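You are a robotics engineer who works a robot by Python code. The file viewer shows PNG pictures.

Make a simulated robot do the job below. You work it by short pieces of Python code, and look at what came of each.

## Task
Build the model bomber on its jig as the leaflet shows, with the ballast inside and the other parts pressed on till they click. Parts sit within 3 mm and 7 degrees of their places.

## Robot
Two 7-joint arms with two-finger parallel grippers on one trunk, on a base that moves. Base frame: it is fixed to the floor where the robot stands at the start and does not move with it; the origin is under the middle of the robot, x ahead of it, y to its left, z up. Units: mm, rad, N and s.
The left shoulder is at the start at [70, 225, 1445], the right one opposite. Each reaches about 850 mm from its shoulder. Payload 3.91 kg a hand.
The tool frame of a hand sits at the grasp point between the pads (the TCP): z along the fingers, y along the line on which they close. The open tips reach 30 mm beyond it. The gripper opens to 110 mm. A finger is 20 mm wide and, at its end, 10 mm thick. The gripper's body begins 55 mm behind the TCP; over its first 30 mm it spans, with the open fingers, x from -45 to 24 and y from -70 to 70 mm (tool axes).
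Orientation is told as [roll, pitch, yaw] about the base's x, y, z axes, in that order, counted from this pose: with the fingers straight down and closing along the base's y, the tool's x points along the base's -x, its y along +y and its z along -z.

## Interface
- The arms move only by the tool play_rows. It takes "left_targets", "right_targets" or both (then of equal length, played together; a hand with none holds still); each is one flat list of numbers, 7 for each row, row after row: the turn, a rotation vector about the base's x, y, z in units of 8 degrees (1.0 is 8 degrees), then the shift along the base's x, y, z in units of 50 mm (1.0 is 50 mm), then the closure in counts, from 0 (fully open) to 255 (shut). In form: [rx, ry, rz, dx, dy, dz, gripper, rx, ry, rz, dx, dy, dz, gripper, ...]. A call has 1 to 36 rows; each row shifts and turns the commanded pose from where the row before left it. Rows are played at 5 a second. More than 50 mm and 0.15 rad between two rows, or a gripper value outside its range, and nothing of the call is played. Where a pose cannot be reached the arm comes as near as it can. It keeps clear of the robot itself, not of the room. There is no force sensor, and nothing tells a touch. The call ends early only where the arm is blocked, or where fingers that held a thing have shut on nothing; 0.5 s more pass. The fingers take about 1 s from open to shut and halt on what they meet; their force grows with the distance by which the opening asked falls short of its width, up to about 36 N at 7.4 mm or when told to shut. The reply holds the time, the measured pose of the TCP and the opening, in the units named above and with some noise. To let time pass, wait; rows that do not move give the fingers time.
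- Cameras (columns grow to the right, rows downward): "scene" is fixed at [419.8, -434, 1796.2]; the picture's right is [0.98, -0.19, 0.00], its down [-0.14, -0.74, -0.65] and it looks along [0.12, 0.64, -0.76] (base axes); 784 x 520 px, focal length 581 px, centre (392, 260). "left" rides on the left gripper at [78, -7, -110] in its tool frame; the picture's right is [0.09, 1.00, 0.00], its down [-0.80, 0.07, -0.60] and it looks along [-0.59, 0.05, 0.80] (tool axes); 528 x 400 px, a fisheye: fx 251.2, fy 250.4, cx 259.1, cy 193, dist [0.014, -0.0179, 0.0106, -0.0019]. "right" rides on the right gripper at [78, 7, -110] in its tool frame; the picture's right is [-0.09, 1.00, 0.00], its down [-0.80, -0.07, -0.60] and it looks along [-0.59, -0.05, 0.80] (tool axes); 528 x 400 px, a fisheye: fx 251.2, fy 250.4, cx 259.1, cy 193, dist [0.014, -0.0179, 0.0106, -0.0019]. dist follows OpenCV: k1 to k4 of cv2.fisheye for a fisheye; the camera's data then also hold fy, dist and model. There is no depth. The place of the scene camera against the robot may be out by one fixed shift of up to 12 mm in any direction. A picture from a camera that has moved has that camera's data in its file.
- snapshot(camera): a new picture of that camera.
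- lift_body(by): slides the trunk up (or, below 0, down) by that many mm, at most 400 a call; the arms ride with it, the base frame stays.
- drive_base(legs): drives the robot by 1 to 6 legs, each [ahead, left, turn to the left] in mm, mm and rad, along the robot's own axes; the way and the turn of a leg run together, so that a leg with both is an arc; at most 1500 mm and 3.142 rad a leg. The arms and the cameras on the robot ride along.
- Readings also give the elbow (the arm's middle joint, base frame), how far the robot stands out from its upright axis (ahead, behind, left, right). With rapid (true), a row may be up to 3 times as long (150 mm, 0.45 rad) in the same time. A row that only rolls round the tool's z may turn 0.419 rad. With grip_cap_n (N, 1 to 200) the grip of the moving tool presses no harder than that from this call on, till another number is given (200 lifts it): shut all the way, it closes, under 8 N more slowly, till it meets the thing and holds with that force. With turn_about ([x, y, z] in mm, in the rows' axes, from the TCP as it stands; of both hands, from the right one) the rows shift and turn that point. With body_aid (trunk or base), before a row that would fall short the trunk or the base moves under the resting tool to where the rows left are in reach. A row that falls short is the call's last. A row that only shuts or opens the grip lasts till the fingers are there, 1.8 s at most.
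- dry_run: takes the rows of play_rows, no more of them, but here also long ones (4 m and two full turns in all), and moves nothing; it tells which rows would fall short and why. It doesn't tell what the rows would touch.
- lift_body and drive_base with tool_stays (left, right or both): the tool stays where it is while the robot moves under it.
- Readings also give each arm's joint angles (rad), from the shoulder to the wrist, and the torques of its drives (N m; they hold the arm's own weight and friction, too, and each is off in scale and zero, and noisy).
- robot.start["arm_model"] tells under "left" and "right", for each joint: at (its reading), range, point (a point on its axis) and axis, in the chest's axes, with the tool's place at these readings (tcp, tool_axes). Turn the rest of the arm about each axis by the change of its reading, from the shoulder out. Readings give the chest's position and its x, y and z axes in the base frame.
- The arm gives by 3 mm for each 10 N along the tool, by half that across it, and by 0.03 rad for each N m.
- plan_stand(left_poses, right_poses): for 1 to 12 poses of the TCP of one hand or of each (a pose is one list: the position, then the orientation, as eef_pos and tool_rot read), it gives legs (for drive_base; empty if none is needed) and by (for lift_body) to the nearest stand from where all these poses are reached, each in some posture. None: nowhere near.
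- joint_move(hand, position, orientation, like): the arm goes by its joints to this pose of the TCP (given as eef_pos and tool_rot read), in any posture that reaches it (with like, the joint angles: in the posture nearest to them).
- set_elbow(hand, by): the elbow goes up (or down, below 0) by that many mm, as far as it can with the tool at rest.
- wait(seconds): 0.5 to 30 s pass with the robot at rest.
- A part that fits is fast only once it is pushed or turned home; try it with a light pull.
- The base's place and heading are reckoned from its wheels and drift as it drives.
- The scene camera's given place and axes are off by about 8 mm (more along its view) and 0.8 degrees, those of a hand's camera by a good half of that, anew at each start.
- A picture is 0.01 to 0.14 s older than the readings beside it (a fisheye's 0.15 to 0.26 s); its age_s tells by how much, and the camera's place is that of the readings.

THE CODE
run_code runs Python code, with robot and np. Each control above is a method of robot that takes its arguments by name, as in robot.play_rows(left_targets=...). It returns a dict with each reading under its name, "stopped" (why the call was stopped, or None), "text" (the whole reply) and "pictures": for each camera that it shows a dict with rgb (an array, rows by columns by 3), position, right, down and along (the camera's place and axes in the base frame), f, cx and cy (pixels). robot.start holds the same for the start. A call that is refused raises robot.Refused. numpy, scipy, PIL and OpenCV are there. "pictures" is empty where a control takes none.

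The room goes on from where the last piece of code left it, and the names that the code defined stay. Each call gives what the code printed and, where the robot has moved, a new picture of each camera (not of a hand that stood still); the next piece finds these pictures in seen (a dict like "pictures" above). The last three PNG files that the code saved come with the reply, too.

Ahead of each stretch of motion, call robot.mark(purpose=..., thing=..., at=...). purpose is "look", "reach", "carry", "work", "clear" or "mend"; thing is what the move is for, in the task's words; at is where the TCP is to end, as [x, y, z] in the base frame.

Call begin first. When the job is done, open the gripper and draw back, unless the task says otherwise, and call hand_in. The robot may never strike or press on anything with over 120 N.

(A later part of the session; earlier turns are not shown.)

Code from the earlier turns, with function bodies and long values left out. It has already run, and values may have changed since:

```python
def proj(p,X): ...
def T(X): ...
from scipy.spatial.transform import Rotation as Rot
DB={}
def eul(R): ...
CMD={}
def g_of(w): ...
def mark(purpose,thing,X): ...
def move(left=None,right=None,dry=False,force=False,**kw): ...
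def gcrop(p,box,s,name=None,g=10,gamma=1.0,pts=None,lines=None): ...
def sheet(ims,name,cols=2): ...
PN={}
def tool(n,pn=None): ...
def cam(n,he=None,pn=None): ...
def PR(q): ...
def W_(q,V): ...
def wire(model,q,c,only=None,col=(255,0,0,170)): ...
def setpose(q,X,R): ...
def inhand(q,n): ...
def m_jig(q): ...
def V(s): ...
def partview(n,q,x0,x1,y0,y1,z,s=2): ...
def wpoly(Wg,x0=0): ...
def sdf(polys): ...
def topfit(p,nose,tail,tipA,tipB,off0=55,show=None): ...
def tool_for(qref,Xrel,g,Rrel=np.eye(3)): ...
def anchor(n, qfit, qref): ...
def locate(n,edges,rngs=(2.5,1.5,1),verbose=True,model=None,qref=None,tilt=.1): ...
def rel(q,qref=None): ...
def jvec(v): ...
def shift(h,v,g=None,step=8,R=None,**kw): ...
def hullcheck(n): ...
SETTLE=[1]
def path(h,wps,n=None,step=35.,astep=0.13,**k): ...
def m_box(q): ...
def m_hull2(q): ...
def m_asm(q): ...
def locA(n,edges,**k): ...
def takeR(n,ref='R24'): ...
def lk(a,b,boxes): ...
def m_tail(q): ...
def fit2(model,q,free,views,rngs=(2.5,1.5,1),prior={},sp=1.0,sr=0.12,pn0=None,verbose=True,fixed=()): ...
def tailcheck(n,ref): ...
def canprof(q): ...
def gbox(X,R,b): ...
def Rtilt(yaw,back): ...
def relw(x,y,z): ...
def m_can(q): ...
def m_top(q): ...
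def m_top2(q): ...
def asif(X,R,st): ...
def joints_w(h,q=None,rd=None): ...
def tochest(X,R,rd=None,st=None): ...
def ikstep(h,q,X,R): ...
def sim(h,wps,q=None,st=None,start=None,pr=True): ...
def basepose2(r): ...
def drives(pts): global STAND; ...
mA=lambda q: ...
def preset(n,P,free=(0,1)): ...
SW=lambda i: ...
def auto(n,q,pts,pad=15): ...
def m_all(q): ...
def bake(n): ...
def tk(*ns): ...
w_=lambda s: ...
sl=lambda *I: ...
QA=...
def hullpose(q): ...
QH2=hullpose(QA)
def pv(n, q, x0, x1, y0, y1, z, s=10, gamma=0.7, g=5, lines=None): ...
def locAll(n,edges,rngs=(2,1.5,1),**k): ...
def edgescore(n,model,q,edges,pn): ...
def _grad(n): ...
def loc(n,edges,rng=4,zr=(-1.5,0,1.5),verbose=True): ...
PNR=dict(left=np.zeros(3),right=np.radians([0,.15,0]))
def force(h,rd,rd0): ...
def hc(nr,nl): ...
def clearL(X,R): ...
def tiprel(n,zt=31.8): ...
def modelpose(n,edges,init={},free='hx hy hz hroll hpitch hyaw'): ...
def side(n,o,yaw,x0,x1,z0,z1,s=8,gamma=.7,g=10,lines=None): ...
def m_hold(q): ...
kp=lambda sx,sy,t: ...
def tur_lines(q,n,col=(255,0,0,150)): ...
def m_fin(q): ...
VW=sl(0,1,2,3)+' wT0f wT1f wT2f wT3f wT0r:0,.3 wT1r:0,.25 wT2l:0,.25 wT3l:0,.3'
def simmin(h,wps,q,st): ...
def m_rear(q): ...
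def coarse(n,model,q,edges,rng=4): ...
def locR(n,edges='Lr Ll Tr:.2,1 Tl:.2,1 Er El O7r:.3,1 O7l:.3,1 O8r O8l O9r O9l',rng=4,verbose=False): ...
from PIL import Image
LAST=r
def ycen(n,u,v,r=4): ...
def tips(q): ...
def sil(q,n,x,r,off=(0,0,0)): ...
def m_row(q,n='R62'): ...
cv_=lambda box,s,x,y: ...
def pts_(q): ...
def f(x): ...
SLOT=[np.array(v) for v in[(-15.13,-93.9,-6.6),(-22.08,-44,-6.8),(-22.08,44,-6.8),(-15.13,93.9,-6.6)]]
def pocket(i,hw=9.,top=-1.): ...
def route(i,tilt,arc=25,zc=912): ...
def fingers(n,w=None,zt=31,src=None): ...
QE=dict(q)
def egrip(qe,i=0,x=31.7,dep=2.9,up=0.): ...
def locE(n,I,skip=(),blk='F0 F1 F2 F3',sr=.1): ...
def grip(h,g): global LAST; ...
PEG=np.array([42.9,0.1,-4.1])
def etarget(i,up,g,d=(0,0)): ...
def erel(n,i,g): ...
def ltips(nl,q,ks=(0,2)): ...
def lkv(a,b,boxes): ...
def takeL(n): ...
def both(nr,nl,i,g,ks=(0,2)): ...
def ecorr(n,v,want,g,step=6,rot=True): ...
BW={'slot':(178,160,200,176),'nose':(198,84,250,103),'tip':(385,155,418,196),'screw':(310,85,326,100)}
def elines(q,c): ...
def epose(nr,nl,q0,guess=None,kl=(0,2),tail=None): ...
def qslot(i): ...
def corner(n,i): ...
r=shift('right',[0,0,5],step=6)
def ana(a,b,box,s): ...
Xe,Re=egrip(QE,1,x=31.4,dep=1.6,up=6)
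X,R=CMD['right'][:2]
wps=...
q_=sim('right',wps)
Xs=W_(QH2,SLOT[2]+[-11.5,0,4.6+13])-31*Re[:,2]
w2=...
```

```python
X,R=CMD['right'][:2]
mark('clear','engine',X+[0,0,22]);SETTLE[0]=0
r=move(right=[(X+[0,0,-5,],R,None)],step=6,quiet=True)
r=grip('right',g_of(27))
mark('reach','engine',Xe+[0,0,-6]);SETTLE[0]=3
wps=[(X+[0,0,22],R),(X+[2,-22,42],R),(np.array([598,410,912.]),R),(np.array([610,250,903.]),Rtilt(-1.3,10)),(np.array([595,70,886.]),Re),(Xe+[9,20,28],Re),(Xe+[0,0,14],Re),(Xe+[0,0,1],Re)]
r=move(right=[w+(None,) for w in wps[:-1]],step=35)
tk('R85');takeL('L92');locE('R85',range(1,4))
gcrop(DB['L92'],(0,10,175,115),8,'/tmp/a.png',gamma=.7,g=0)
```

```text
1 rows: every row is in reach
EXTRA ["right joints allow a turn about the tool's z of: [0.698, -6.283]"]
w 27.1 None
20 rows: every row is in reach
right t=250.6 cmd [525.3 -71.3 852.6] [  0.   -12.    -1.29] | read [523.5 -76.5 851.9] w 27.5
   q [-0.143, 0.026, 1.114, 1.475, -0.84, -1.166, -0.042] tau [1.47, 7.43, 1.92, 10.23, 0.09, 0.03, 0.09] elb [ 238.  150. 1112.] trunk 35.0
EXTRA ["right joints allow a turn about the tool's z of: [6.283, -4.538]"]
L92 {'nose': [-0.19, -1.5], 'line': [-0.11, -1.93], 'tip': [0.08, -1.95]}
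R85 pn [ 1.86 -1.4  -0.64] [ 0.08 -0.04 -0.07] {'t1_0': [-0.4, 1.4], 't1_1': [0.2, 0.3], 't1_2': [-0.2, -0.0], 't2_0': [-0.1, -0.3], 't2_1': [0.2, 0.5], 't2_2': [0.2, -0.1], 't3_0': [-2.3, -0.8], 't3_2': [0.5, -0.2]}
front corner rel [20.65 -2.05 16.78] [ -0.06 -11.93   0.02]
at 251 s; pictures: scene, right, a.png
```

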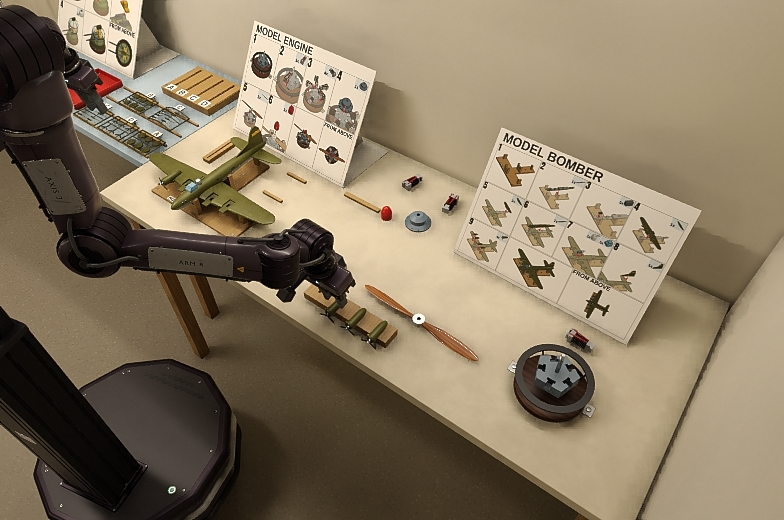

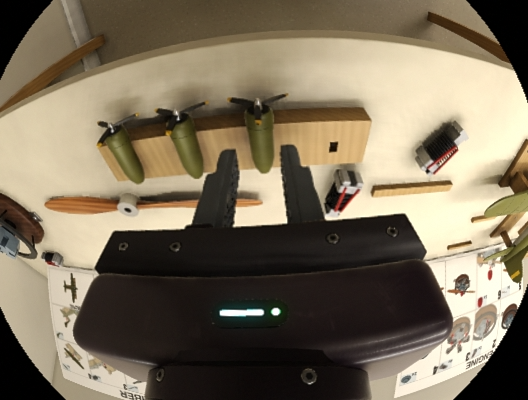

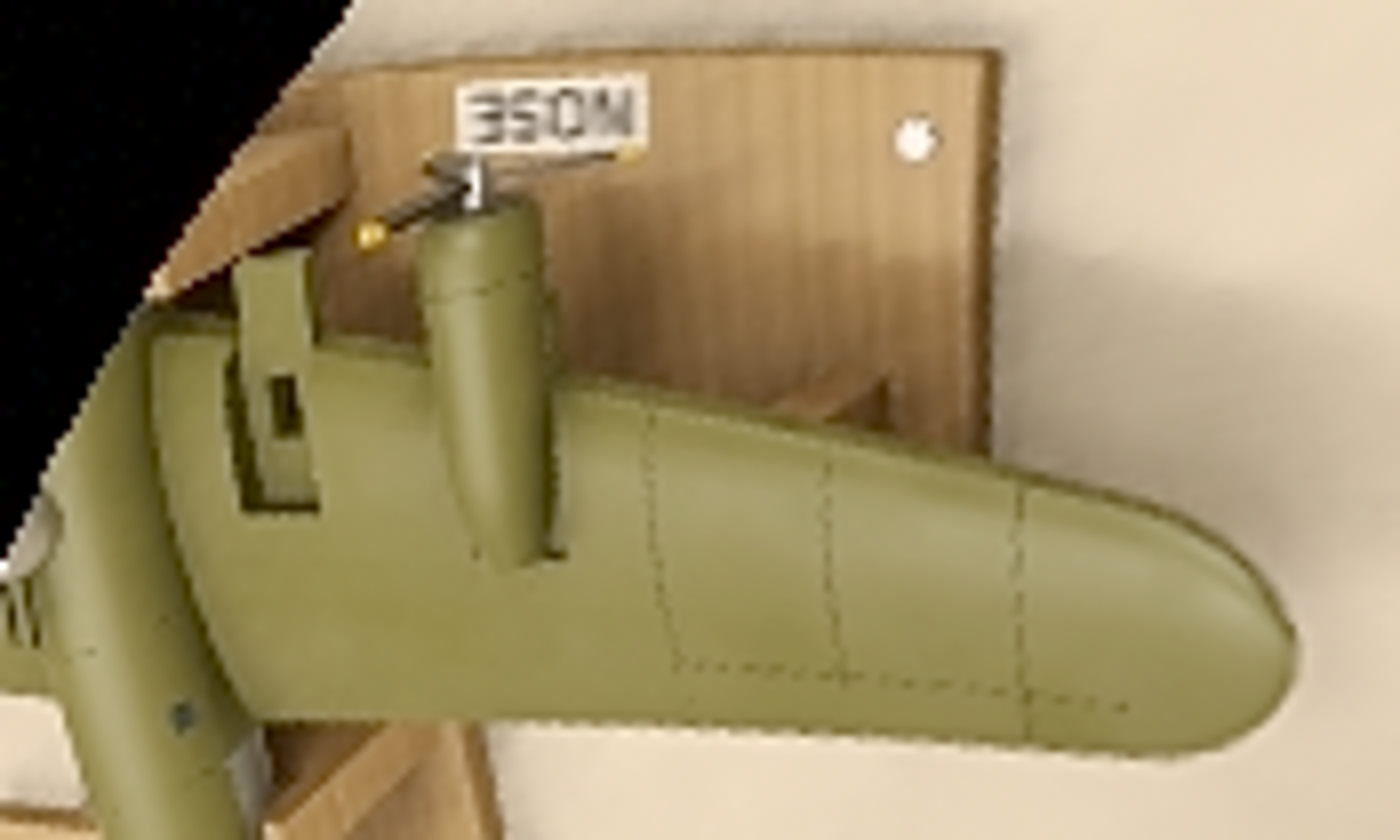

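```python
def m_blk(q):
    M={};z=q['bz'];ys=[(14,q['bl']),(-41,-14),(-96,-72),(-151,-130)]
    for i,(a,b) in enumerate(ys):
        M['F%d'%i]=([q['b0'],a,z],[q['b0'],b,z]);M['K%d'%i]=([q['b1'],a,z],[q['b1'],b,z])
        y=-55*i+q['hy'];x0,x1,w=q['hx']-q['hl']/2,q['hx']+q['hl']/2,q['hw']/2
        M.update({'H%df'%i:([x0,y-w,z],[x0,y+w,z]),'H%db'%i:([x1,y-w,z],[x1,y+w,z]),'H%dr'%i:([x0,y-w,z],[x1,y-w,z]),'H%dl'%i:([x0,y+w,z],[x1,y+w,z])})
    M['SL']=([q['b0'],q['bl'],z],[q['b1'],q['bl'],z]);M['SR']=([q['b0'],-165-q['br'],z],[q['b1'],-165-q['br'],z]);return M
hs=lambda *I:' '.join('H%d%s'%(i,s) for i in I for s in 'fbrl')
QB=fit2(m_blk,dict(QE,hx=42.95,hy=0.1,hl=10.6,hw=6.6),'b0 b1 bl br hx hy hl hw',[('R62','F0 F1 F2 F3 K2 K3 SL:0,.4 SR'),('R63','F0 F1 F2 K2 K3 SR:.4,1'),('R65','F0 F1 F2 K2'),('R67','F1 F2 F3 K1 K2 K3 SR:.3,1 '+hs(0)),('R85','F0 F1 F2 F3 K0 K3 SL SR:.3,1 '+hs(0))],rngs=(1.2,1,1),fixed=('R62','R63','R65','R67','R85'))
def ecorner(n,i):
    X,R=tool(n);Xe,Re=PR(QE);v=Re.T@(X+R@[10,0,31]-Xe)+[0,55*i,0];print(n,'front corner rel',v.round(2),eul(Re.T@R).round(2));return v
def locB(n,i,edges):
    locE(n,range(i,4));fit2(m_blk,QB,'hw',[(n,edges)],rngs=(1.5,1.2,1),sp=.5,sr=.08,pn0=PN[n].copy());return ecorner(n,i)
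v=locB('R85',1,'F0 F1 F2 F3 K0 K3 SL SR:.3,1 '+hs(0))
GW=np.array([21.7,0,-1.6]);SETTLE[0]=2
r=shift('right',GW-v+[-0.3,-0.3,0.2],step=7)
tk('R86');v=locB('R86',1,'F0 F1 F2 F3 K0 K3 SL SR:.3,1 '+hs(0));print(force('right',r,DB['R85']['read']))
```

```text
b0=18.90(0.04) b1=61.02(0.07) bl=27.55(0.12) br=27.65(0.14) hx=42.86(0.10) hy=-0.06(0.09) hl=10.22(0.19) hw=6.42(0.17)
  rms 0.23 off: [('R67', 'H0l', 0.46)]

R85 pn [ 1.86 -1.4  -0.64] [ 0.08 -0.04 -0.07] {'t1_0': [-0.4, 1.4], 't1_1': [0.2, 0.3], 't1_2': [-0.2, -0.0], 't2_0': [-0.1, -0.3], 't2_1': [0.2, 0.5], 't2_2': [0.2, -0.1], 't3_0': [-2.3, -0.8], 't3_2': [0.5, -0.2]}
front corner rel [20.65 -2.05 16.78] [ -0.06 -11.93   0.02]
hw=6.24(0.21)
  rms 0.17 off: []
   R85 [-0.11  0.13  0.31] [ 0.06 -0.04 -0.05]
R85 front corner rel [20.54 -1.93 17.1 ] [ -0.08 -11.93   0.04]
4 rows: every row is in reach
right t=251.8 cmd [526.2 -69.7 834.1] [  0.   -12.    -1.29] | read [524.5 -74.5 834.2] w 27.5
   q [-0.166, 0.047, 1.058, 1.419, -0.766, -1.105, -0.065] tau [1.57, 7.24, 2.3, 10.1, 0.09, 0.11, 0.07] elb [ 235.  144. 1112.] trunk 35.0
EXTRA ["right joints allow a turn about the tool's z of: [6.283, -4.538]"]
R86 pn [ 1.06 -2.11  0.16] [ 0.03  0.01 -0.02] {'t1_0': [-0.4, 1.1], 't1_1': [0.2, 0.3], 't1_2': [-0.4, -0.1], 't2_0': [0.0, -0.3], 't2_2': [0.4, -0.3], 't3_0': [-1.2, 0.5], 't3_2': [0.8, -0.5]}
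front corner rel [21.19  0.65 -1.32] [ -0.01 -11.88   0.06]
hw=6.25(0.19)
  rms 0.19 off: []
   R86 [ 0.13 -0.12 -0.27] [ 0.02  0.03 -0.01]
R86 front corner rel [21.31  0.52 -1.59] [ -0.02 -11.86   0.08]
[ 0.2 -0.3 -0.6]
at 252 s; pictures: scene, right
```

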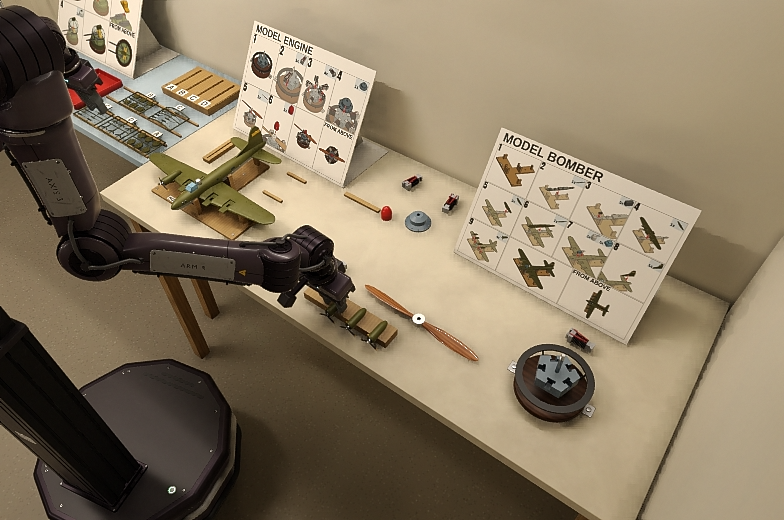

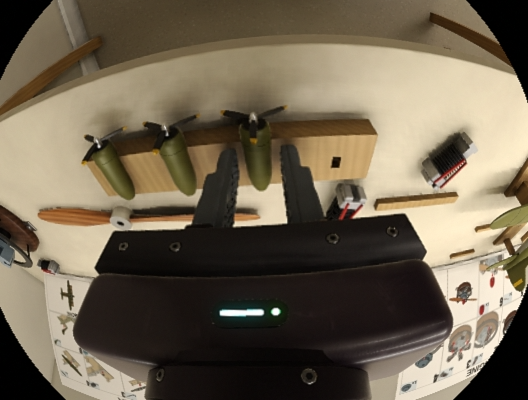

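```python
r=grip('right',255)
tk('R87');v=locB('R87',1,'F0 F1 F2 F3 K3 SL SR:.3,1 '+hs(0));print(force('right',r,DB['R85']['read']))
def qeng(i):
    X,R=PR(QE);return setpose(QE,X+R@[0,-55*i,0],R)
g2=inhand(qeng(1),'R87')
for n,q0 in(('R65',qeng(0)),('R66',qeng(0)),('R86',qeng(1)),('R87',qeng(1))): print(n,rel(epose(n,None,q0),q0))
ana('R86','R87',(130,90,390,210),5).save('/tmp/a.png')
```

```text
w 16.4 None
R87 pn [1.49 0.35 0.45] [ 0.06  0.   -0.04] {'t1_0': [-4.2, 0.5], 't1_1': [0.5, -1.2], 't1_2': [-0.2, 0.4], 't2_0': [0.0, -0.2], 't2_2': [0.5, -0.1], 't3_0': [-1.5, 0.5], 't3_2': [0.8, -0.4]}
front corner rel [21.11  0.71 -1.35] [  0.16 -11.95  -0.  ]
hw=6.35(0.20)
  rms 0.18 off: []
   R87 [ 0.13 -0.01  0.06] [ 0.05  0.02 -0.06]
R87 front corner rel [21.23  0.7  -1.29] [  0.16 -11.93  -0.02]
[ 1.4 -0.8 -2.3]
in hand: origin [30.51 -0.69 25.34] rpy [-0.16 11.93 -0.01]
 res [-0.  0.  0.  0. -0. -0.]
R65 (array([-0.58,  0.1 ,  0.39]), array([-0.13, -1.12, -0.67]))
 res [-0.  0.  0.  0. -0. -0.]
R66 (array([-0.48,  0.36,  0.76]), array([-1.21, -0.35, -0.68]))
 res [-0.  0.  0.  0. -0. -0.]
R86 (array([-0.68,  0.07,  0.57]), array([-0.31, -1.17, -0.58]))
 res [-0.   0.   0.1 -0.  -0.  -0. ]
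R87 (array([-0.61,  0.81,  1.47]), array([-3.57, -1.02, -0.33]))
at 253 s; pictures: scene, right, a.png
```

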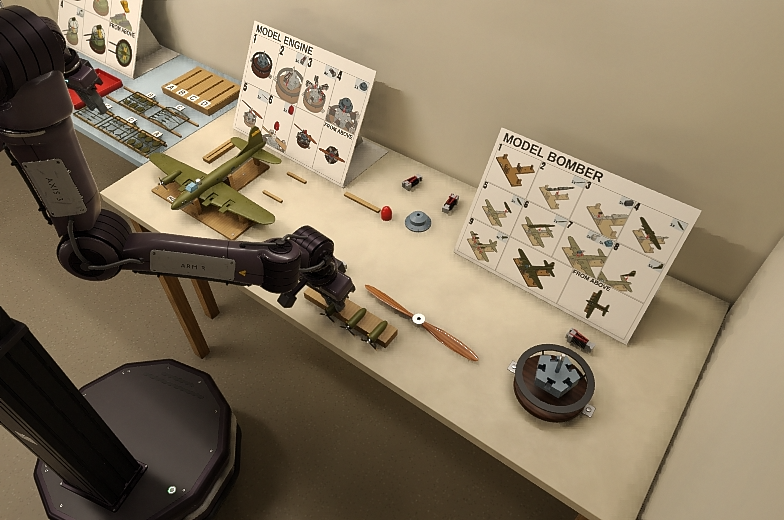

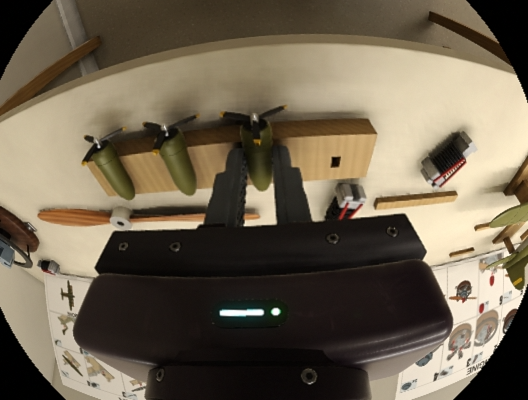

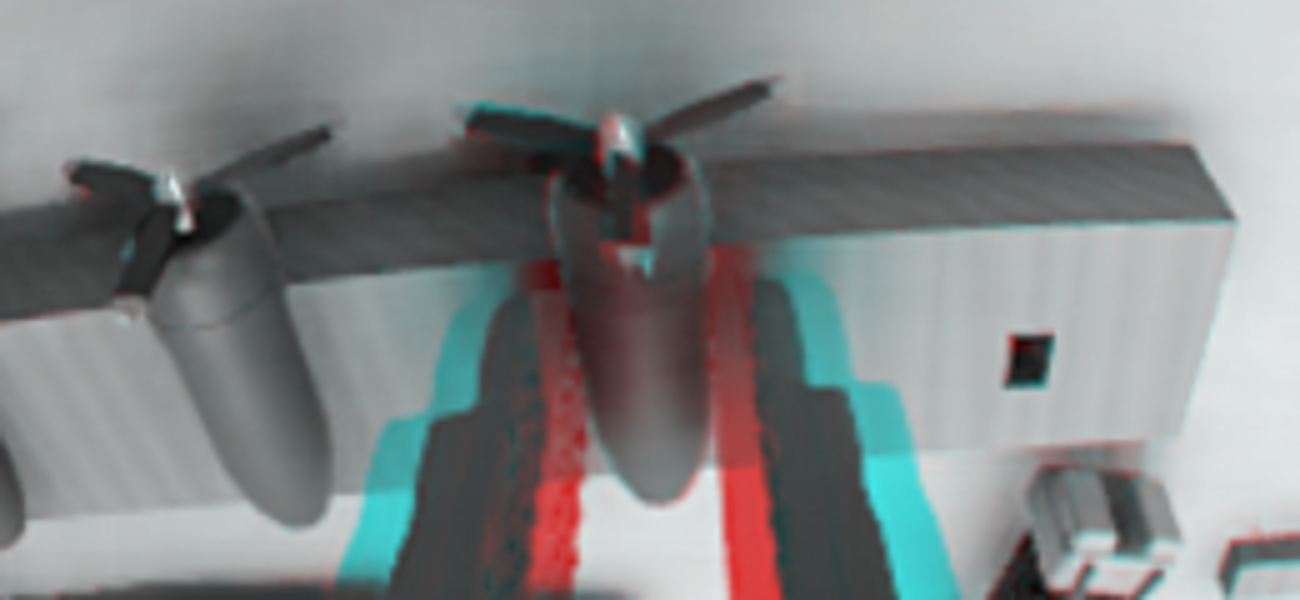

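```python
def qdelta(q0,d,e):
    X,R=PR(q0);return setpose(q0,X+R@np.array(d,float),R@Rot.from_euler('xyz',e,degrees=True).as_matrix())
g2=inhand(qdelta(qeng(1),[0.2,0.68,0.7],[-3.35,0.13,0.1]),'R87')
def etarget(i,up,g,d=(0,0),pitch=0.9,roll=0.2):
    Rr=Rot.from_euler('xyz',[roll,pitch,0],degrees=True).as_matrix();return tool_for(QH2,SLOT[i]-Rr@PEG+[d[0],d[1],up],g,Rr)
Xt,Rt=etarget(1,15,g2);Rt=Rot.from_euler('xyz',[-.15,-.05,.75],degrees=True).as_matrix()@Rt;Xt=Xt+[-2.5,0,0];print(Xt,eul(Rt))
X,R=CMD['right'][:2]
wps=[(X+[0,0,14],R),(X+[22,40,42],R),(np.array([595,90,886.]),R),(np.array([603,230,900.]),Rt),(Xt+[3,-40,26],Rt),(Xt+[0,-4,16],Rt),(Xt,Rt)]
sim('right',wps);simmin('right',wps,LAST['right_joint angles'],None)
```

```text
in hand: origin [30.17 -0.01 24.7 ] rpy [-3.49 12.06  0.09]
[573.325 364.353 876.985] [  3.98  -11.045  -1.863]
[526. -70. 848.] [-0.15  0.02  1.08  1.48 -0.8  -1.16 -0.03] err 0.000 elbow(rel) [  31. -248. -297.] j5(rel) [ 157. -497. -358.]
[548. -30. 876.] [-0.13 -0.06  1.02  1.62 -0.8  -1.26  0.03] err 0.000 elbow(rel) [  39. -225. -299.] j5(rel) [ 185. -467. -338.]
[595.  90. 886.] [-0.22 -0.06  0.56  1.74 -0.5  -1.29  0.19] err 0.000 elbow(rel) [  17. -219. -296.] j5(rel) [ 256. -372. -330.]
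[603. 230. 900.] [-0.24 -0.02  0.15  1.8  -0.28 -1.35  0.38] err 0.000 elbow(rel) [  14. -221. -296.] j5(rel) [ 295. -265. -320.]
[576. 324. 903.] [-0.23  0.11 -0.24  1.81 -0.07 -1.36  0.59] err 0.000 elbow(rel) [  18. -253. -295.] j5(rel) [ 293. -182. -317.]
[573. 360. 893.] [-0.16  0.13 -0.38  1.74 -0.   -1.35  0.65] err 0.000 elbow(rel) [  37. -258. -297.] j5(rel) [ 300. -151. -326.]
[573. 364. 877.] [-0.15  0.13 -0.39  1.68  0.01 -1.3   0.66] err 0.000 elbow(rel) [  41. -257. -298.] j5(rel) [ 301. -147. -338.]
  end [-0.15  0.13 -0.39  1.68  0.01 -1.3   0.66] min q2 -0.09 q6 -1.36 max|q5| 0.80 minq4 1.42
at 253 s; pictures: none, as the robot has not moved
```

```python
mark('carry','engine',Xt+[0,0,-15]);SETTLE[0]=0
r=move(right=[wps[0]+(None,)],step=7,quiet=True);SETTLE[0]=3
r=move(right=[w+(None,) for w in wps[1:]],step=33)
tk('R88');BE={'spin':(248,110,263,126),'top':(250,136,265,147)};lk('R87','R88',BE);print(tool('R88')[0],eul(tool('R88')[1]))
E02=sl(0,2)+' wT0f wT2f wT0r:0,.3 wT2l:0,.25'
loc('R88',E02,rng=5);v=erel('R88',1,g2)
a=gcrop(DB['R88'],(120,60,480,220),4,'/tmp/a.png',gamma=.7,g=0,lines=wire(m_all,QA,cam('R88'),only=VW.split()),pts=proj(cam('R88'),W_(qslot(3),tips(QE))))
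```

```text
3 rows: every row is in reach
EXTRA ["right joints allow a turn about the tool's z of: [6.283, -4.538]"]
16 rows: every row is in reach
right t=257.8 cmd [573.3 364.4 877. ] [  3.98 -11.04  -1.86] | read [571.8 359.4 875.3] w 16.4
   q [-0.175, 0.131, -0.375, 1.698, 0.024, -1.286, 0.614] tau [4.24, -1.46, 1.4, 10.87, 0.2, 0.09, 0.03] elb [ 241.  146. 1114.] trunk 35.0
EXTRA ["right joints allow a turn about the tool's z of: [1.396, -6.109]"]
spin [-0.15  0.07] | top [-0.02  0.11] | 
[575.644 363.726 875.657] [  3.838 -11.159  -1.788]
hx=-60.16(1.00)
  rms 0.23 off: []
   R88 [-0.98  1.51 -1.8 ] [ 0.31  0.11 -0.86]
R88 peg rel slot [-1.14  0.82 11.88] [ 0.21  0.85 -0.07]
at 258 s; pictures: scene, right, a.png
```

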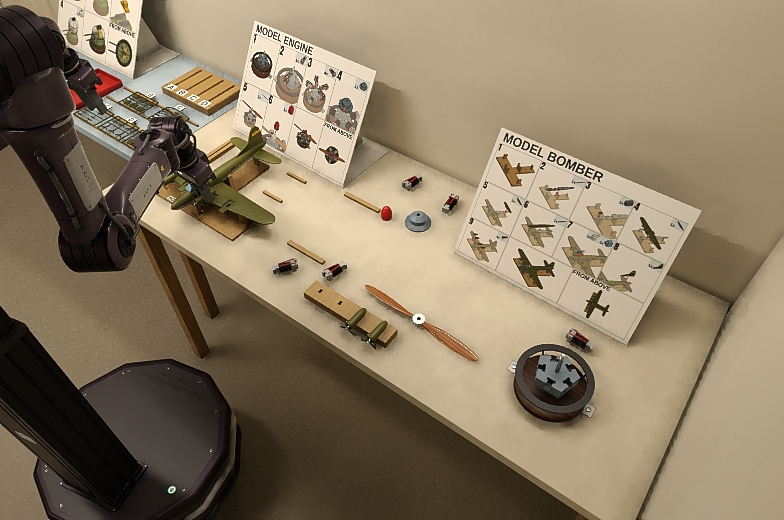

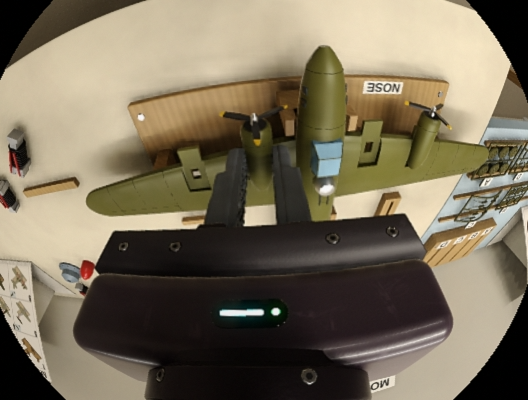

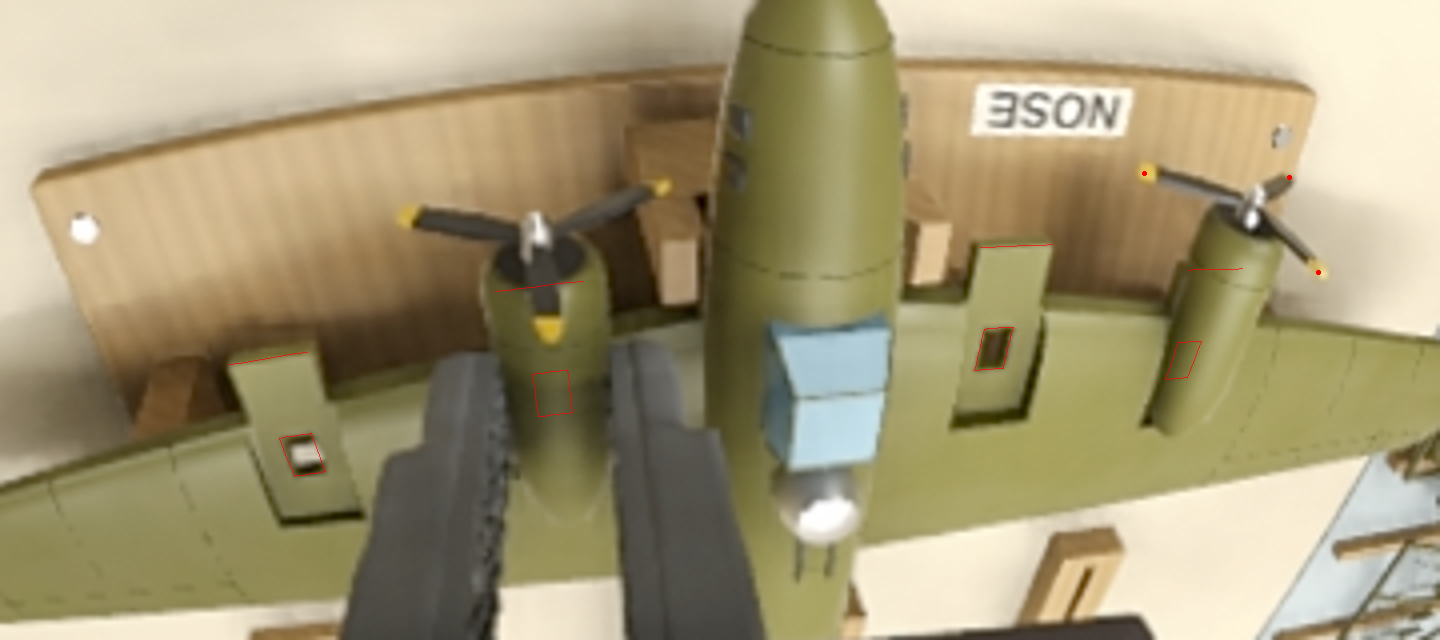

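```python
E02b=sl(2)+' wT0f wT2f wT0r:0,.3 wT0l:0,.25 wT2l:0,.25 wT2r:0,.22'
loc('R88',E02b,rng=5);v=erel('R88',1,g2)
ims=[pv('R88',QH2,s[0]-30,s[0]+22,s[1]-14,s[1]+14,s[2],s=16,g=1000,lines=[s+np.array([[-5.23,-3.25,0],[5.23,-3.25,0],[5.23,3.25,0],[-5.23,3.25,0],[-5.23,-3.25,0]]),s+np.array([[-12,-7.6,0],[-24.37,-7.6,0],[-24.37,7.6,0],[-12,7.6,0]])]) for s in(SLOT[0],SLOT[2])];sheet(ims,'/tmp/a.png')
```

```text
hx=-60.16(1.00)
  rms 0.33 off: [('R88', 'wT0r', -0.45), ('R88', 'wT0l', 0.75)]
   R88 [-0.31  1.76 -1.41] [ 0.04  0.15 -0.53]
R88 peg rel slot [-0.52  1.03 12.25] [-0.05  0.88  0.26]
at 258 s; pictures: a.png
```

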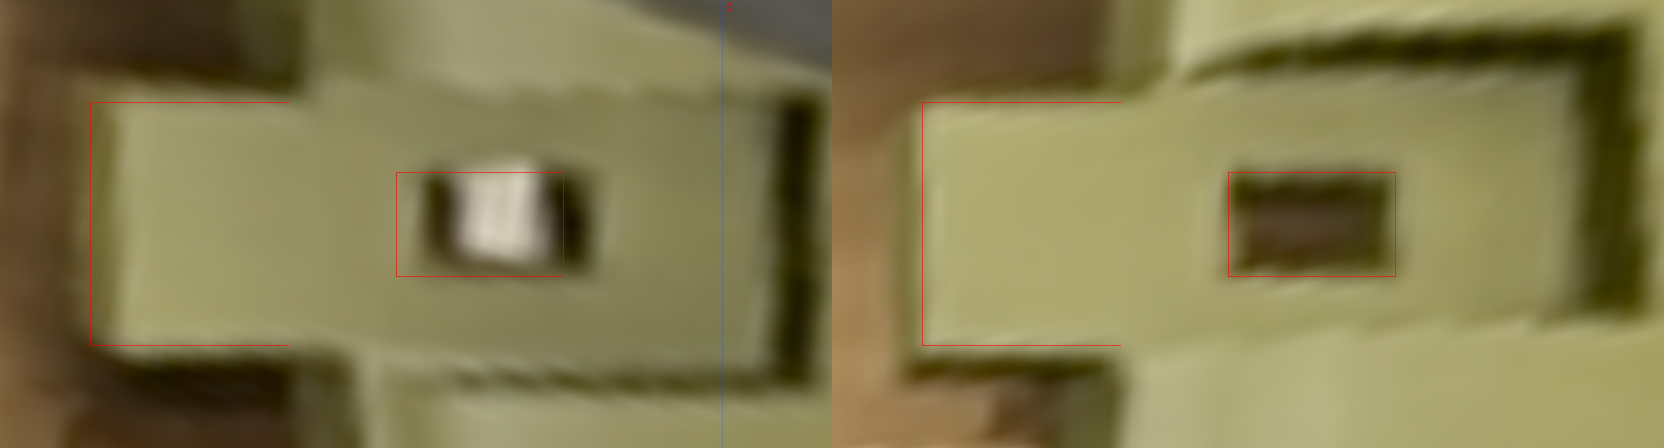

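```python
def vslots(n,I,name='/tmp/a.png'):
    M=m_all(QA);Xr,Rr=PR(QH2)
    ims=[pv(n,QH2,SLOT[i][0]-30,SLOT[i][0]+22,SLOT[i][1]-14,SLOT[i][1]+14,SLOT[i][2],s=16,g=1000,lines=[(W_(QA,M[k])-Xr)@Rr for k in M if k[:3] in('wE%d'%i,'wT%d'%i)]) for i in I];sheet(ims,name)
PNR['right']=np.radians([0.25,0.08,-0.9])
loc('R88',E02,rng=5);v=erel('R88',1,g2);vslots('R88',(0,2))
```

```text
hx=-60.16(1.00)
  rms 0.22 off: []
   R88 [-1.06  1.53 -1.81] [ 0.31  0.04 -0.94]
R88 peg rel slot [-1.18  0.81 11.89] [ 0.22  0.78 -0.14]
at 258 s; pictures: a.png
```

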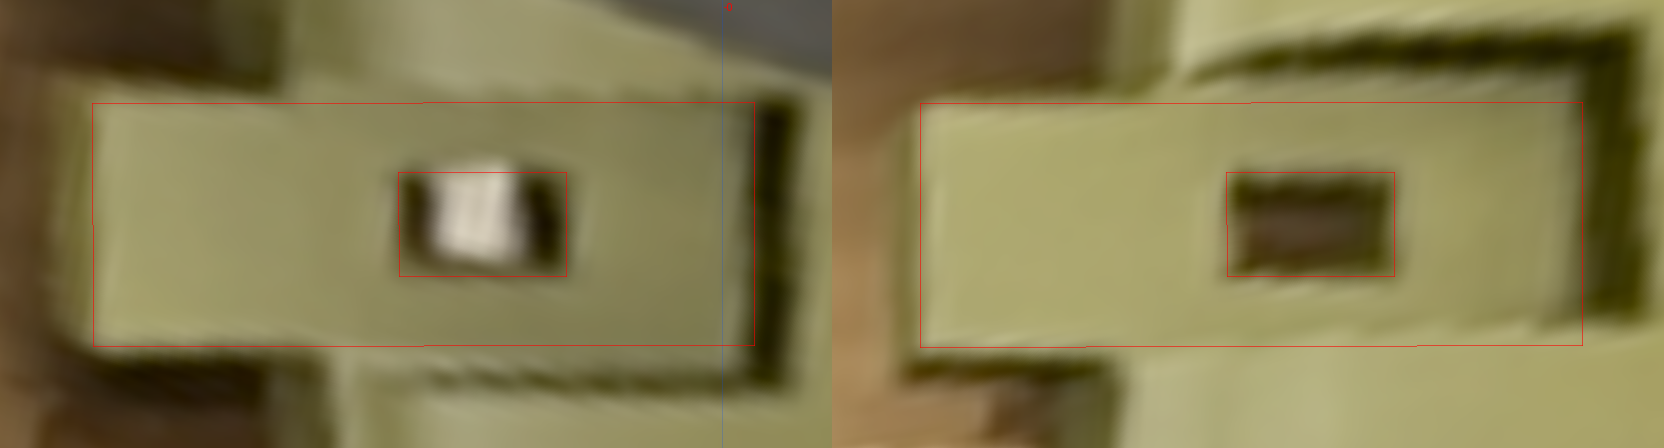

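```python
SETTLE[0]=2
r=ecorr('R88',v,[0.1,0,6.3],g2,rot=False)
tk('R89');loc('R89',E02,rng=4);v=erel('R89',1,g2);print(force('right',r,DB['R88']['read']));vslots('R89',(0,2))
```

```text
1 rows: every row is in reach
right t=258.6 cmd [574.6 363.5 871.4] [  3.98 -11.04  -1.86] | read [573.2 357.1 869.5] w 16.4
   q [-0.173, 0.129, -0.368, 1.679, 0.021, -1.271, 0.611] tau [4.58, -1.48, 1.43, 10.35, 0.14, 0.14, 0.02] elb [ 239.  146. 1112.] trunk 35.0
EXTRA ["right joints allow a turn about the tool's z of: [1.396, -6.109]"]
hx=-60.16(1.00)
  rms 0.20 off: []
   R89 [-1.6   2.79  0.41] [ 0.3   0.05 -0.95]
R89 peg rel slot [ 0.36 -0.95  7.3 ] [ 0.2   0.8  -0.12]
[ 1.7  0.9 -2.3]
at 259 s; pictures: scene, right, a.png
```

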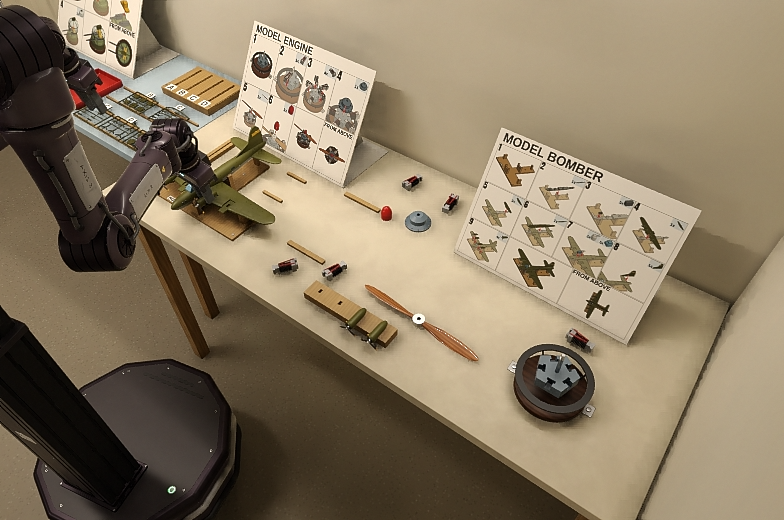

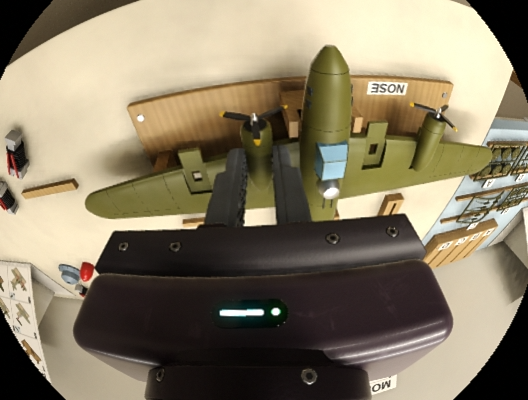

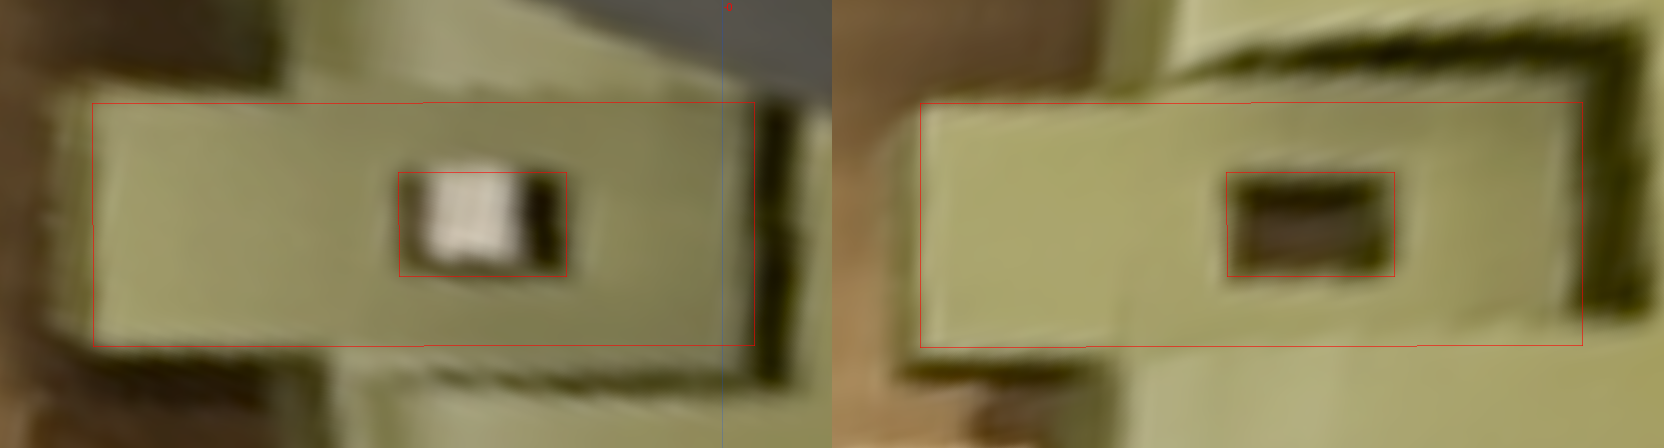

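```python
X,R=CMD['right'][:2]
r=move(right=[(X+jvec([-0.4,0.7,-1.8]),R,None),(X+jvec([-0.5,0.7,-8]),R,None)],step=2.2)
tk('R90');loc('R90',E02,rng=4);v=erel('R90',1,g2);print(force('right',r,DB['R89']['read']));lk('R89','R90',BE)
```

```text
5 rows: every row is in reach
right t=260.1 cmd [574.1 364.2 863.4] [  3.98 -11.04  -1.86] | read [574.  358.7 863.8] w 16.4
   q [-0.169, 0.131, -0.379, 1.66, 0.028, -1.25, 0.614] tau [3.81, -0.76, 1.27, 10.3, 0.23, 0.08, 0.05] elb [ 239.  144. 1110.] trunk 35.0
EXTRA ["right joints allow a turn about the tool's z of: [1.396, -6.109]"]
hx=-60.16(1.00)
  rms 0.26 off: [('R90', 'wE0f', -0.62)]
   R90 [-1.76  1.21 -1.1 ] [ 0.21  0.06 -0.81]
R90 peg rel slot [ 0.41  0.19 -0.07] [0.2  0.49 0.04]
[-1.7 -1.4  1. ]
spin [ 0.01 -0.01] | top [ 0.02 -0.01] |
at 260 s; pictures: scene, right
```

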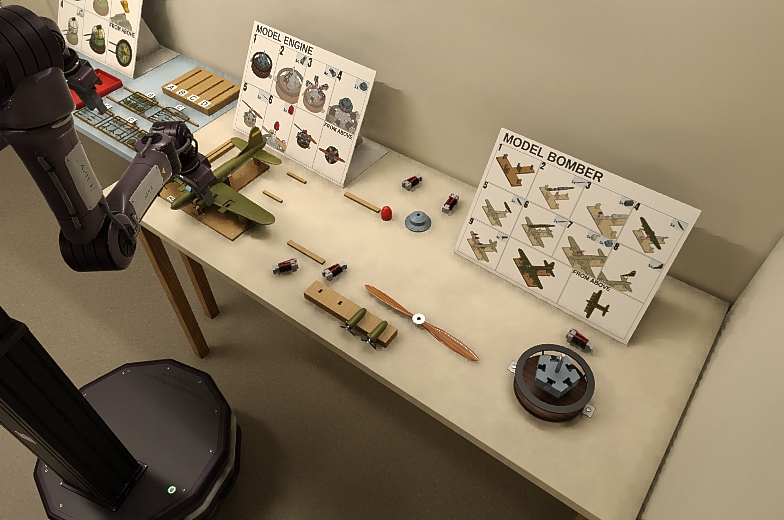

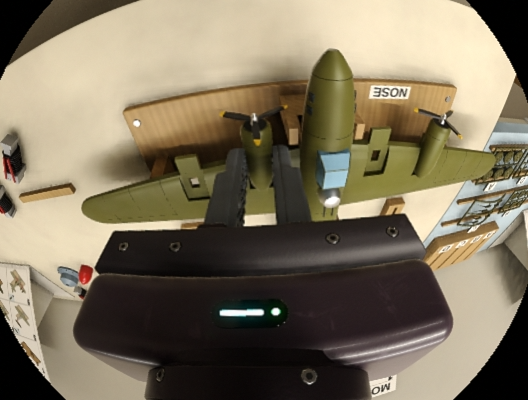

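```python
mark('work','engine',CMD['right'][0]+[0,0,-1])
r=shift('right',[-0.8,0,-10.5],step=3)
tk('R91');loc('R91',E02,rng=4);v=erel('R91',1,g2);print(force('right',r,DB['R89']['read']));lk('R89','R91',BE)
BW={'slot0':(180,172,208,203),'slot2':(362,145,390,177),'nose':(368,84,412,101),'screw':(130,116,144,130)};lk('R90','R91',BW)
ana('R90','R91',(110,70,460,220),4).save('/tmp/a.png')
```

```text
5 rows: every row is in reach
right t=261.6 cmd [573.3 364.3 852.9] [  3.98 -11.04  -1.86] | read [573.3 358.3 863.8] w 16.4
   q [-0.164, 0.126, -0.375, 1.646, 0.026, -1.244, 0.613] tau [0.49, -0.48, -0.29, 1.13, -0.02, 0.04, 0.06] elb [ 241.  149. 1111.] trunk 35.0
EXTRA ["right joints allow a turn about the tool's z of: [1.222, -6.109]"]
hx=-60.16(1.00)
  rms 0.22 off: []
   R91 [-0.83  1.56 -1.06] [ 0.16  0.03 -0.79]
R91 peg rel slot [ 0.29  0.23 -0.4 ] [ 0.27  0.4  -0.08]
[  8.5   6.6 -29.4]
spin [-0.16 -0.62] | top [ 0.12 -1.02] | 
slot0 [-0.07  0.76] | slot2 [0.09 0.18] | nose [0.5  0.08] | screw [-0.54  0.4 ] |
at 262 s; pictures: scene, a.png
```

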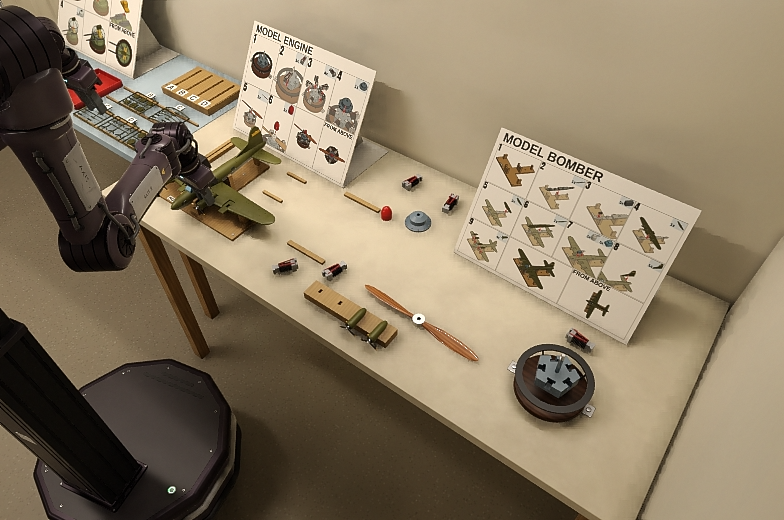

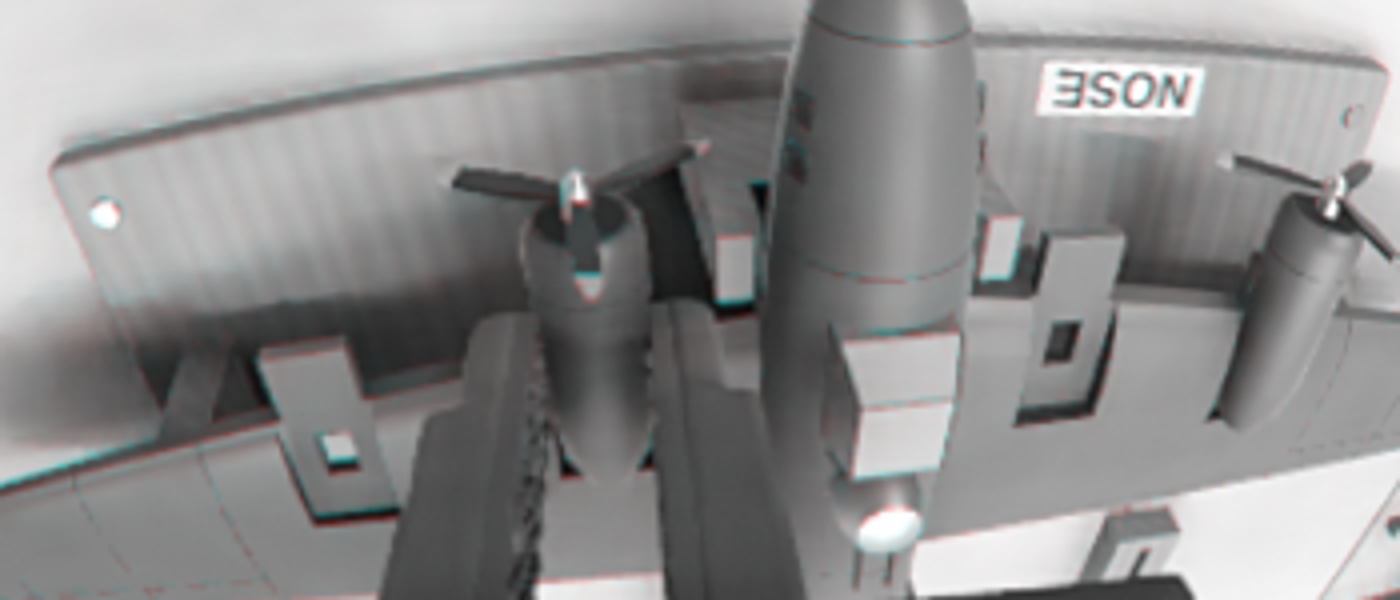

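```python
r=shift('right',[0.6,0,16],step=6)
tk('R92');loc('R92',E02,rng=4,zr=(-4.5,-3,-1.5,0));v=erel('R92',1,g2);print(force('right',r,DB['R89']['read']));lk('R91','R92',BW)
ana('R91','R92',(110,70,460,220),4).save('/tmp/a.png')
```

```text
4 rows: every row is in reach
right t=262.9 cmd [573.9 364.3 868.9] [  3.98 -11.04  -1.86] | read [574.2 359.4 867.5] w 16.5
   q [-0.171, 0.126, -0.374, 1.672, 0.026, -1.269, 0.611] tau [2.79, -1.2, 0.94, 11.02, 0.05, -0.45, -0.01] elb [ 240.  148. 1114.] trunk 35.0
EXTRA ["right joints allow a turn about the tool's z of: [1.396, -6.109]"]
hx=-60.16(1.00)
  rms 0.31 off: [('R92', 'wE2b', 0.46), ('R92', 'wT2l', 0.5)]
   R92 [-2.02  0.95 -5.2 ] [ 0.45 -0.06 -1.12]
R92 peg rel slot [-0.11  0.92  0.31] [ 0.39  0.94 -0.39]
[-5.8 -2.6  5.1]
slot0 [-0.47  0.25] | slot2 [-1.26 -1.32] | nose [-1.24  0.91] | screw [ 1.55 -2.27] |
at 263 s; pictures: scene, right, a.png
```

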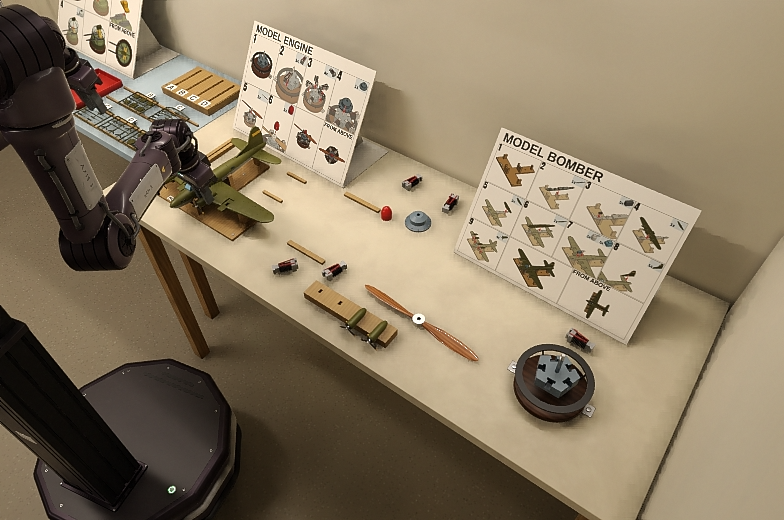

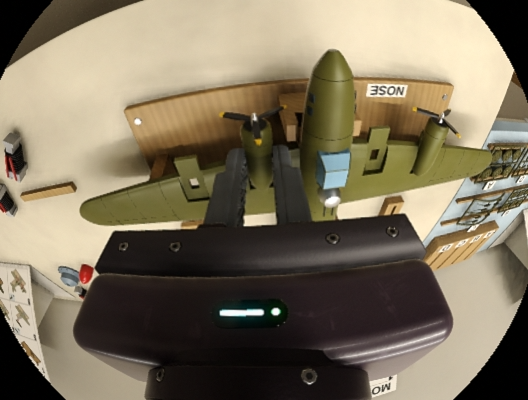

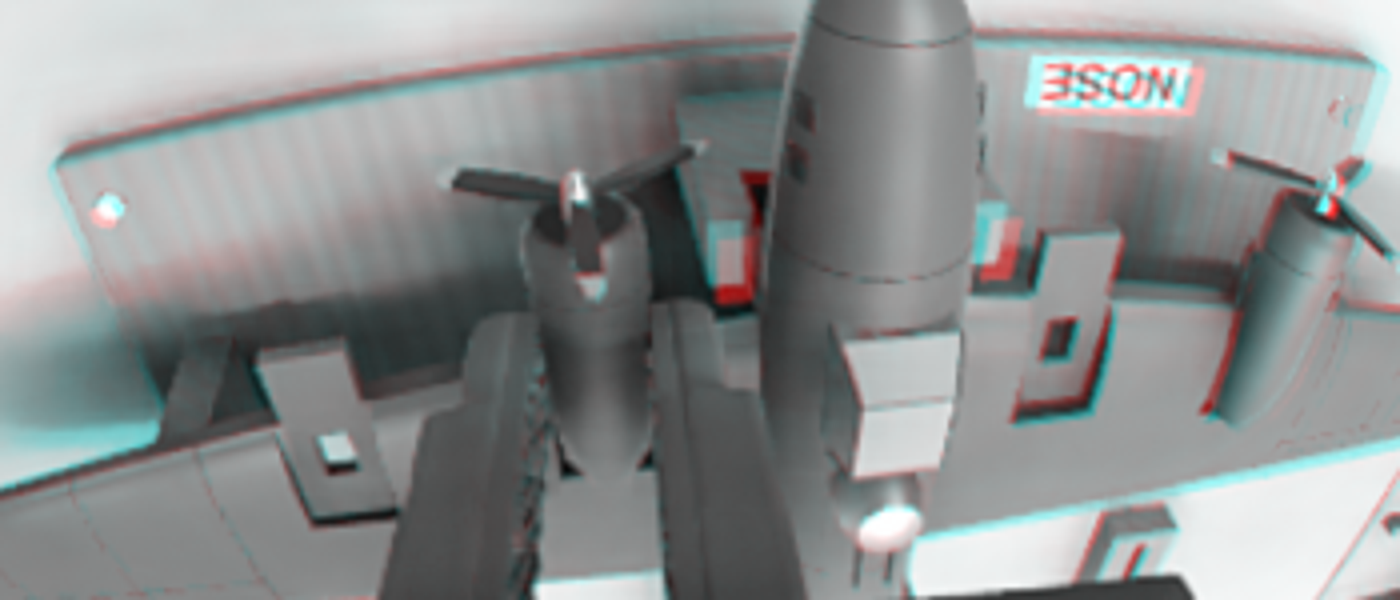

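```python
Xe,Re=egrip(QE,2,x=31.4,dep=1.6,up=0);print(Xe)
X,R=CMD['right'][:2]
wps=[(X+[0,0,16],R),(X+[6,-28,30],R),(np.array([603,230,895.]),Re),(np.array([592,60,882.]),Re),(Xe+[9,24,32],Re),(Xe+[0,1.5,20],Re)]
q_=sim('right',wps);simmin('right',wps,LAST['right_joint angles'],None)
```

```text
[ 524.046 -126.271  832.625]
[574. 364. 885.] [-0.16  0.12 -0.38  1.71  0.03 -1.32  0.62] err 0.000 elbow(rel) [  36. -255. -297.] j5(rel) [ 299. -148. -332.]
[580. 336. 899.] [-0.21  0.11 -0.27  1.78 -0.02 -1.35  0.56] err 0.000 elbow(rel) [  24. -252. -296.] j5(rel) [ 297. -173. -321.]
[603. 230. 895.] [-0.26  0.08  0.03  1.79 -0.17 -1.33  0.41] err 0.000 elbow(rel) [   9. -251. -294.] j5(rel) [ 294. -257. -323.]
[592.  60. 882.] [-0.19 -0.07  0.68  1.7  -0.56 -1.28  0.12] err 0.000 elbow(rel) [  27. -218. -298.] j5(rel) [ 245. -399. -333.]
[ 533. -102.  865.] [-0.07  0.08  1.18  1.42 -0.87 -1.22 -0.07] err 0.000 elbow(rel) [  52. -268. -297.] j5(rel) [ 155. -531. -346.]
[ 524. -125.  853.] [-0.09  0.14  1.2   1.33 -0.85 -1.17 -0.11] err 0.000 elbow(rel) [  48. -285. -294.] j5(rel) [ 142. -548. -354.]
  end [-0.09  0.14  1.2   1.33 -0.85 -1.17 -0.12] min q2 -0.07 q6 -1.35 max|q5| 0.87 minq4 1.33
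at 263 s; pictures: none, as the robot has not moved
```

```python
mark('clear','engine',X+[0,0,16]);SETTLE[0]=0
r=move(right=[(X+[0,0,-6],R,None)],step=6,quiet=True)
r=grip('right',g_of(23))
mark('reach','engine',Xe);SETTLE[0]=3
r=move(right=[w+(None if k<2 else g_of(27),) for k,w in enumerate(wps)],step=33)
tk('R93');takeL('L93');EB='F0 F1 F2 F3 K0 K1 K3 SL SR:.3,1 '+hs(0,1);v=locB('R93',2,EB)
```

```text
1 rows: every row is in reach
EXTRA ["right joints allow a turn about the tool's z of: [1.396, -6.109]"]
w 23.1 None
18 rows: every row is in reach
right t=269.3 cmd [ 524.  -124.8  852.6] [  0.   -12.    -1.29] | read [ 522.4 -129.6  853.3] w 26.6
   q [-0.117, 0.169, 1.176, 1.311, -0.901, -1.131, -0.051] tau [1.76, 9.51, 2.66, 9.66, 0.1, 0.08, 0.06] elb [ 255.  110. 1116.] trunk 35.0
EXTRA ["right joints allow a turn about the tool's z of: [6.283, -4.538]"]
L93 {'nose': [-0.11, -1.54], 'line': [0.06, -1.43], 'tip': [0.39, -1.2]}
R93 pn [ 1.31 -0.91 -1.6 ] [ 0.04 -0.02  0.01] {'t2_0': [-0.3, 1.1], 't2_1': [0.3, -0.3], 't2_2': [-0.5, -0.1], 't3_0': [-0.3, -0.4], 't3_1': [0.6, 0.3], 't3_2': [0.4, -0.1]}
front corner rel [20.19  0.3  17.21] [ -0.08 -12.07   0.  ]
hw=6.36(0.16)
  rms 0.22 off: [('R93', 'K3', 0.5)]
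   R93 [ 0.35 -0.23 -0.51] [ 0.06 -0.04 -0.02]
R93 front corner rel [20.55  0.09 16.7 ] [ -0.07 -12.1   -0.03]
at 269 s; pictures: scene, right
```

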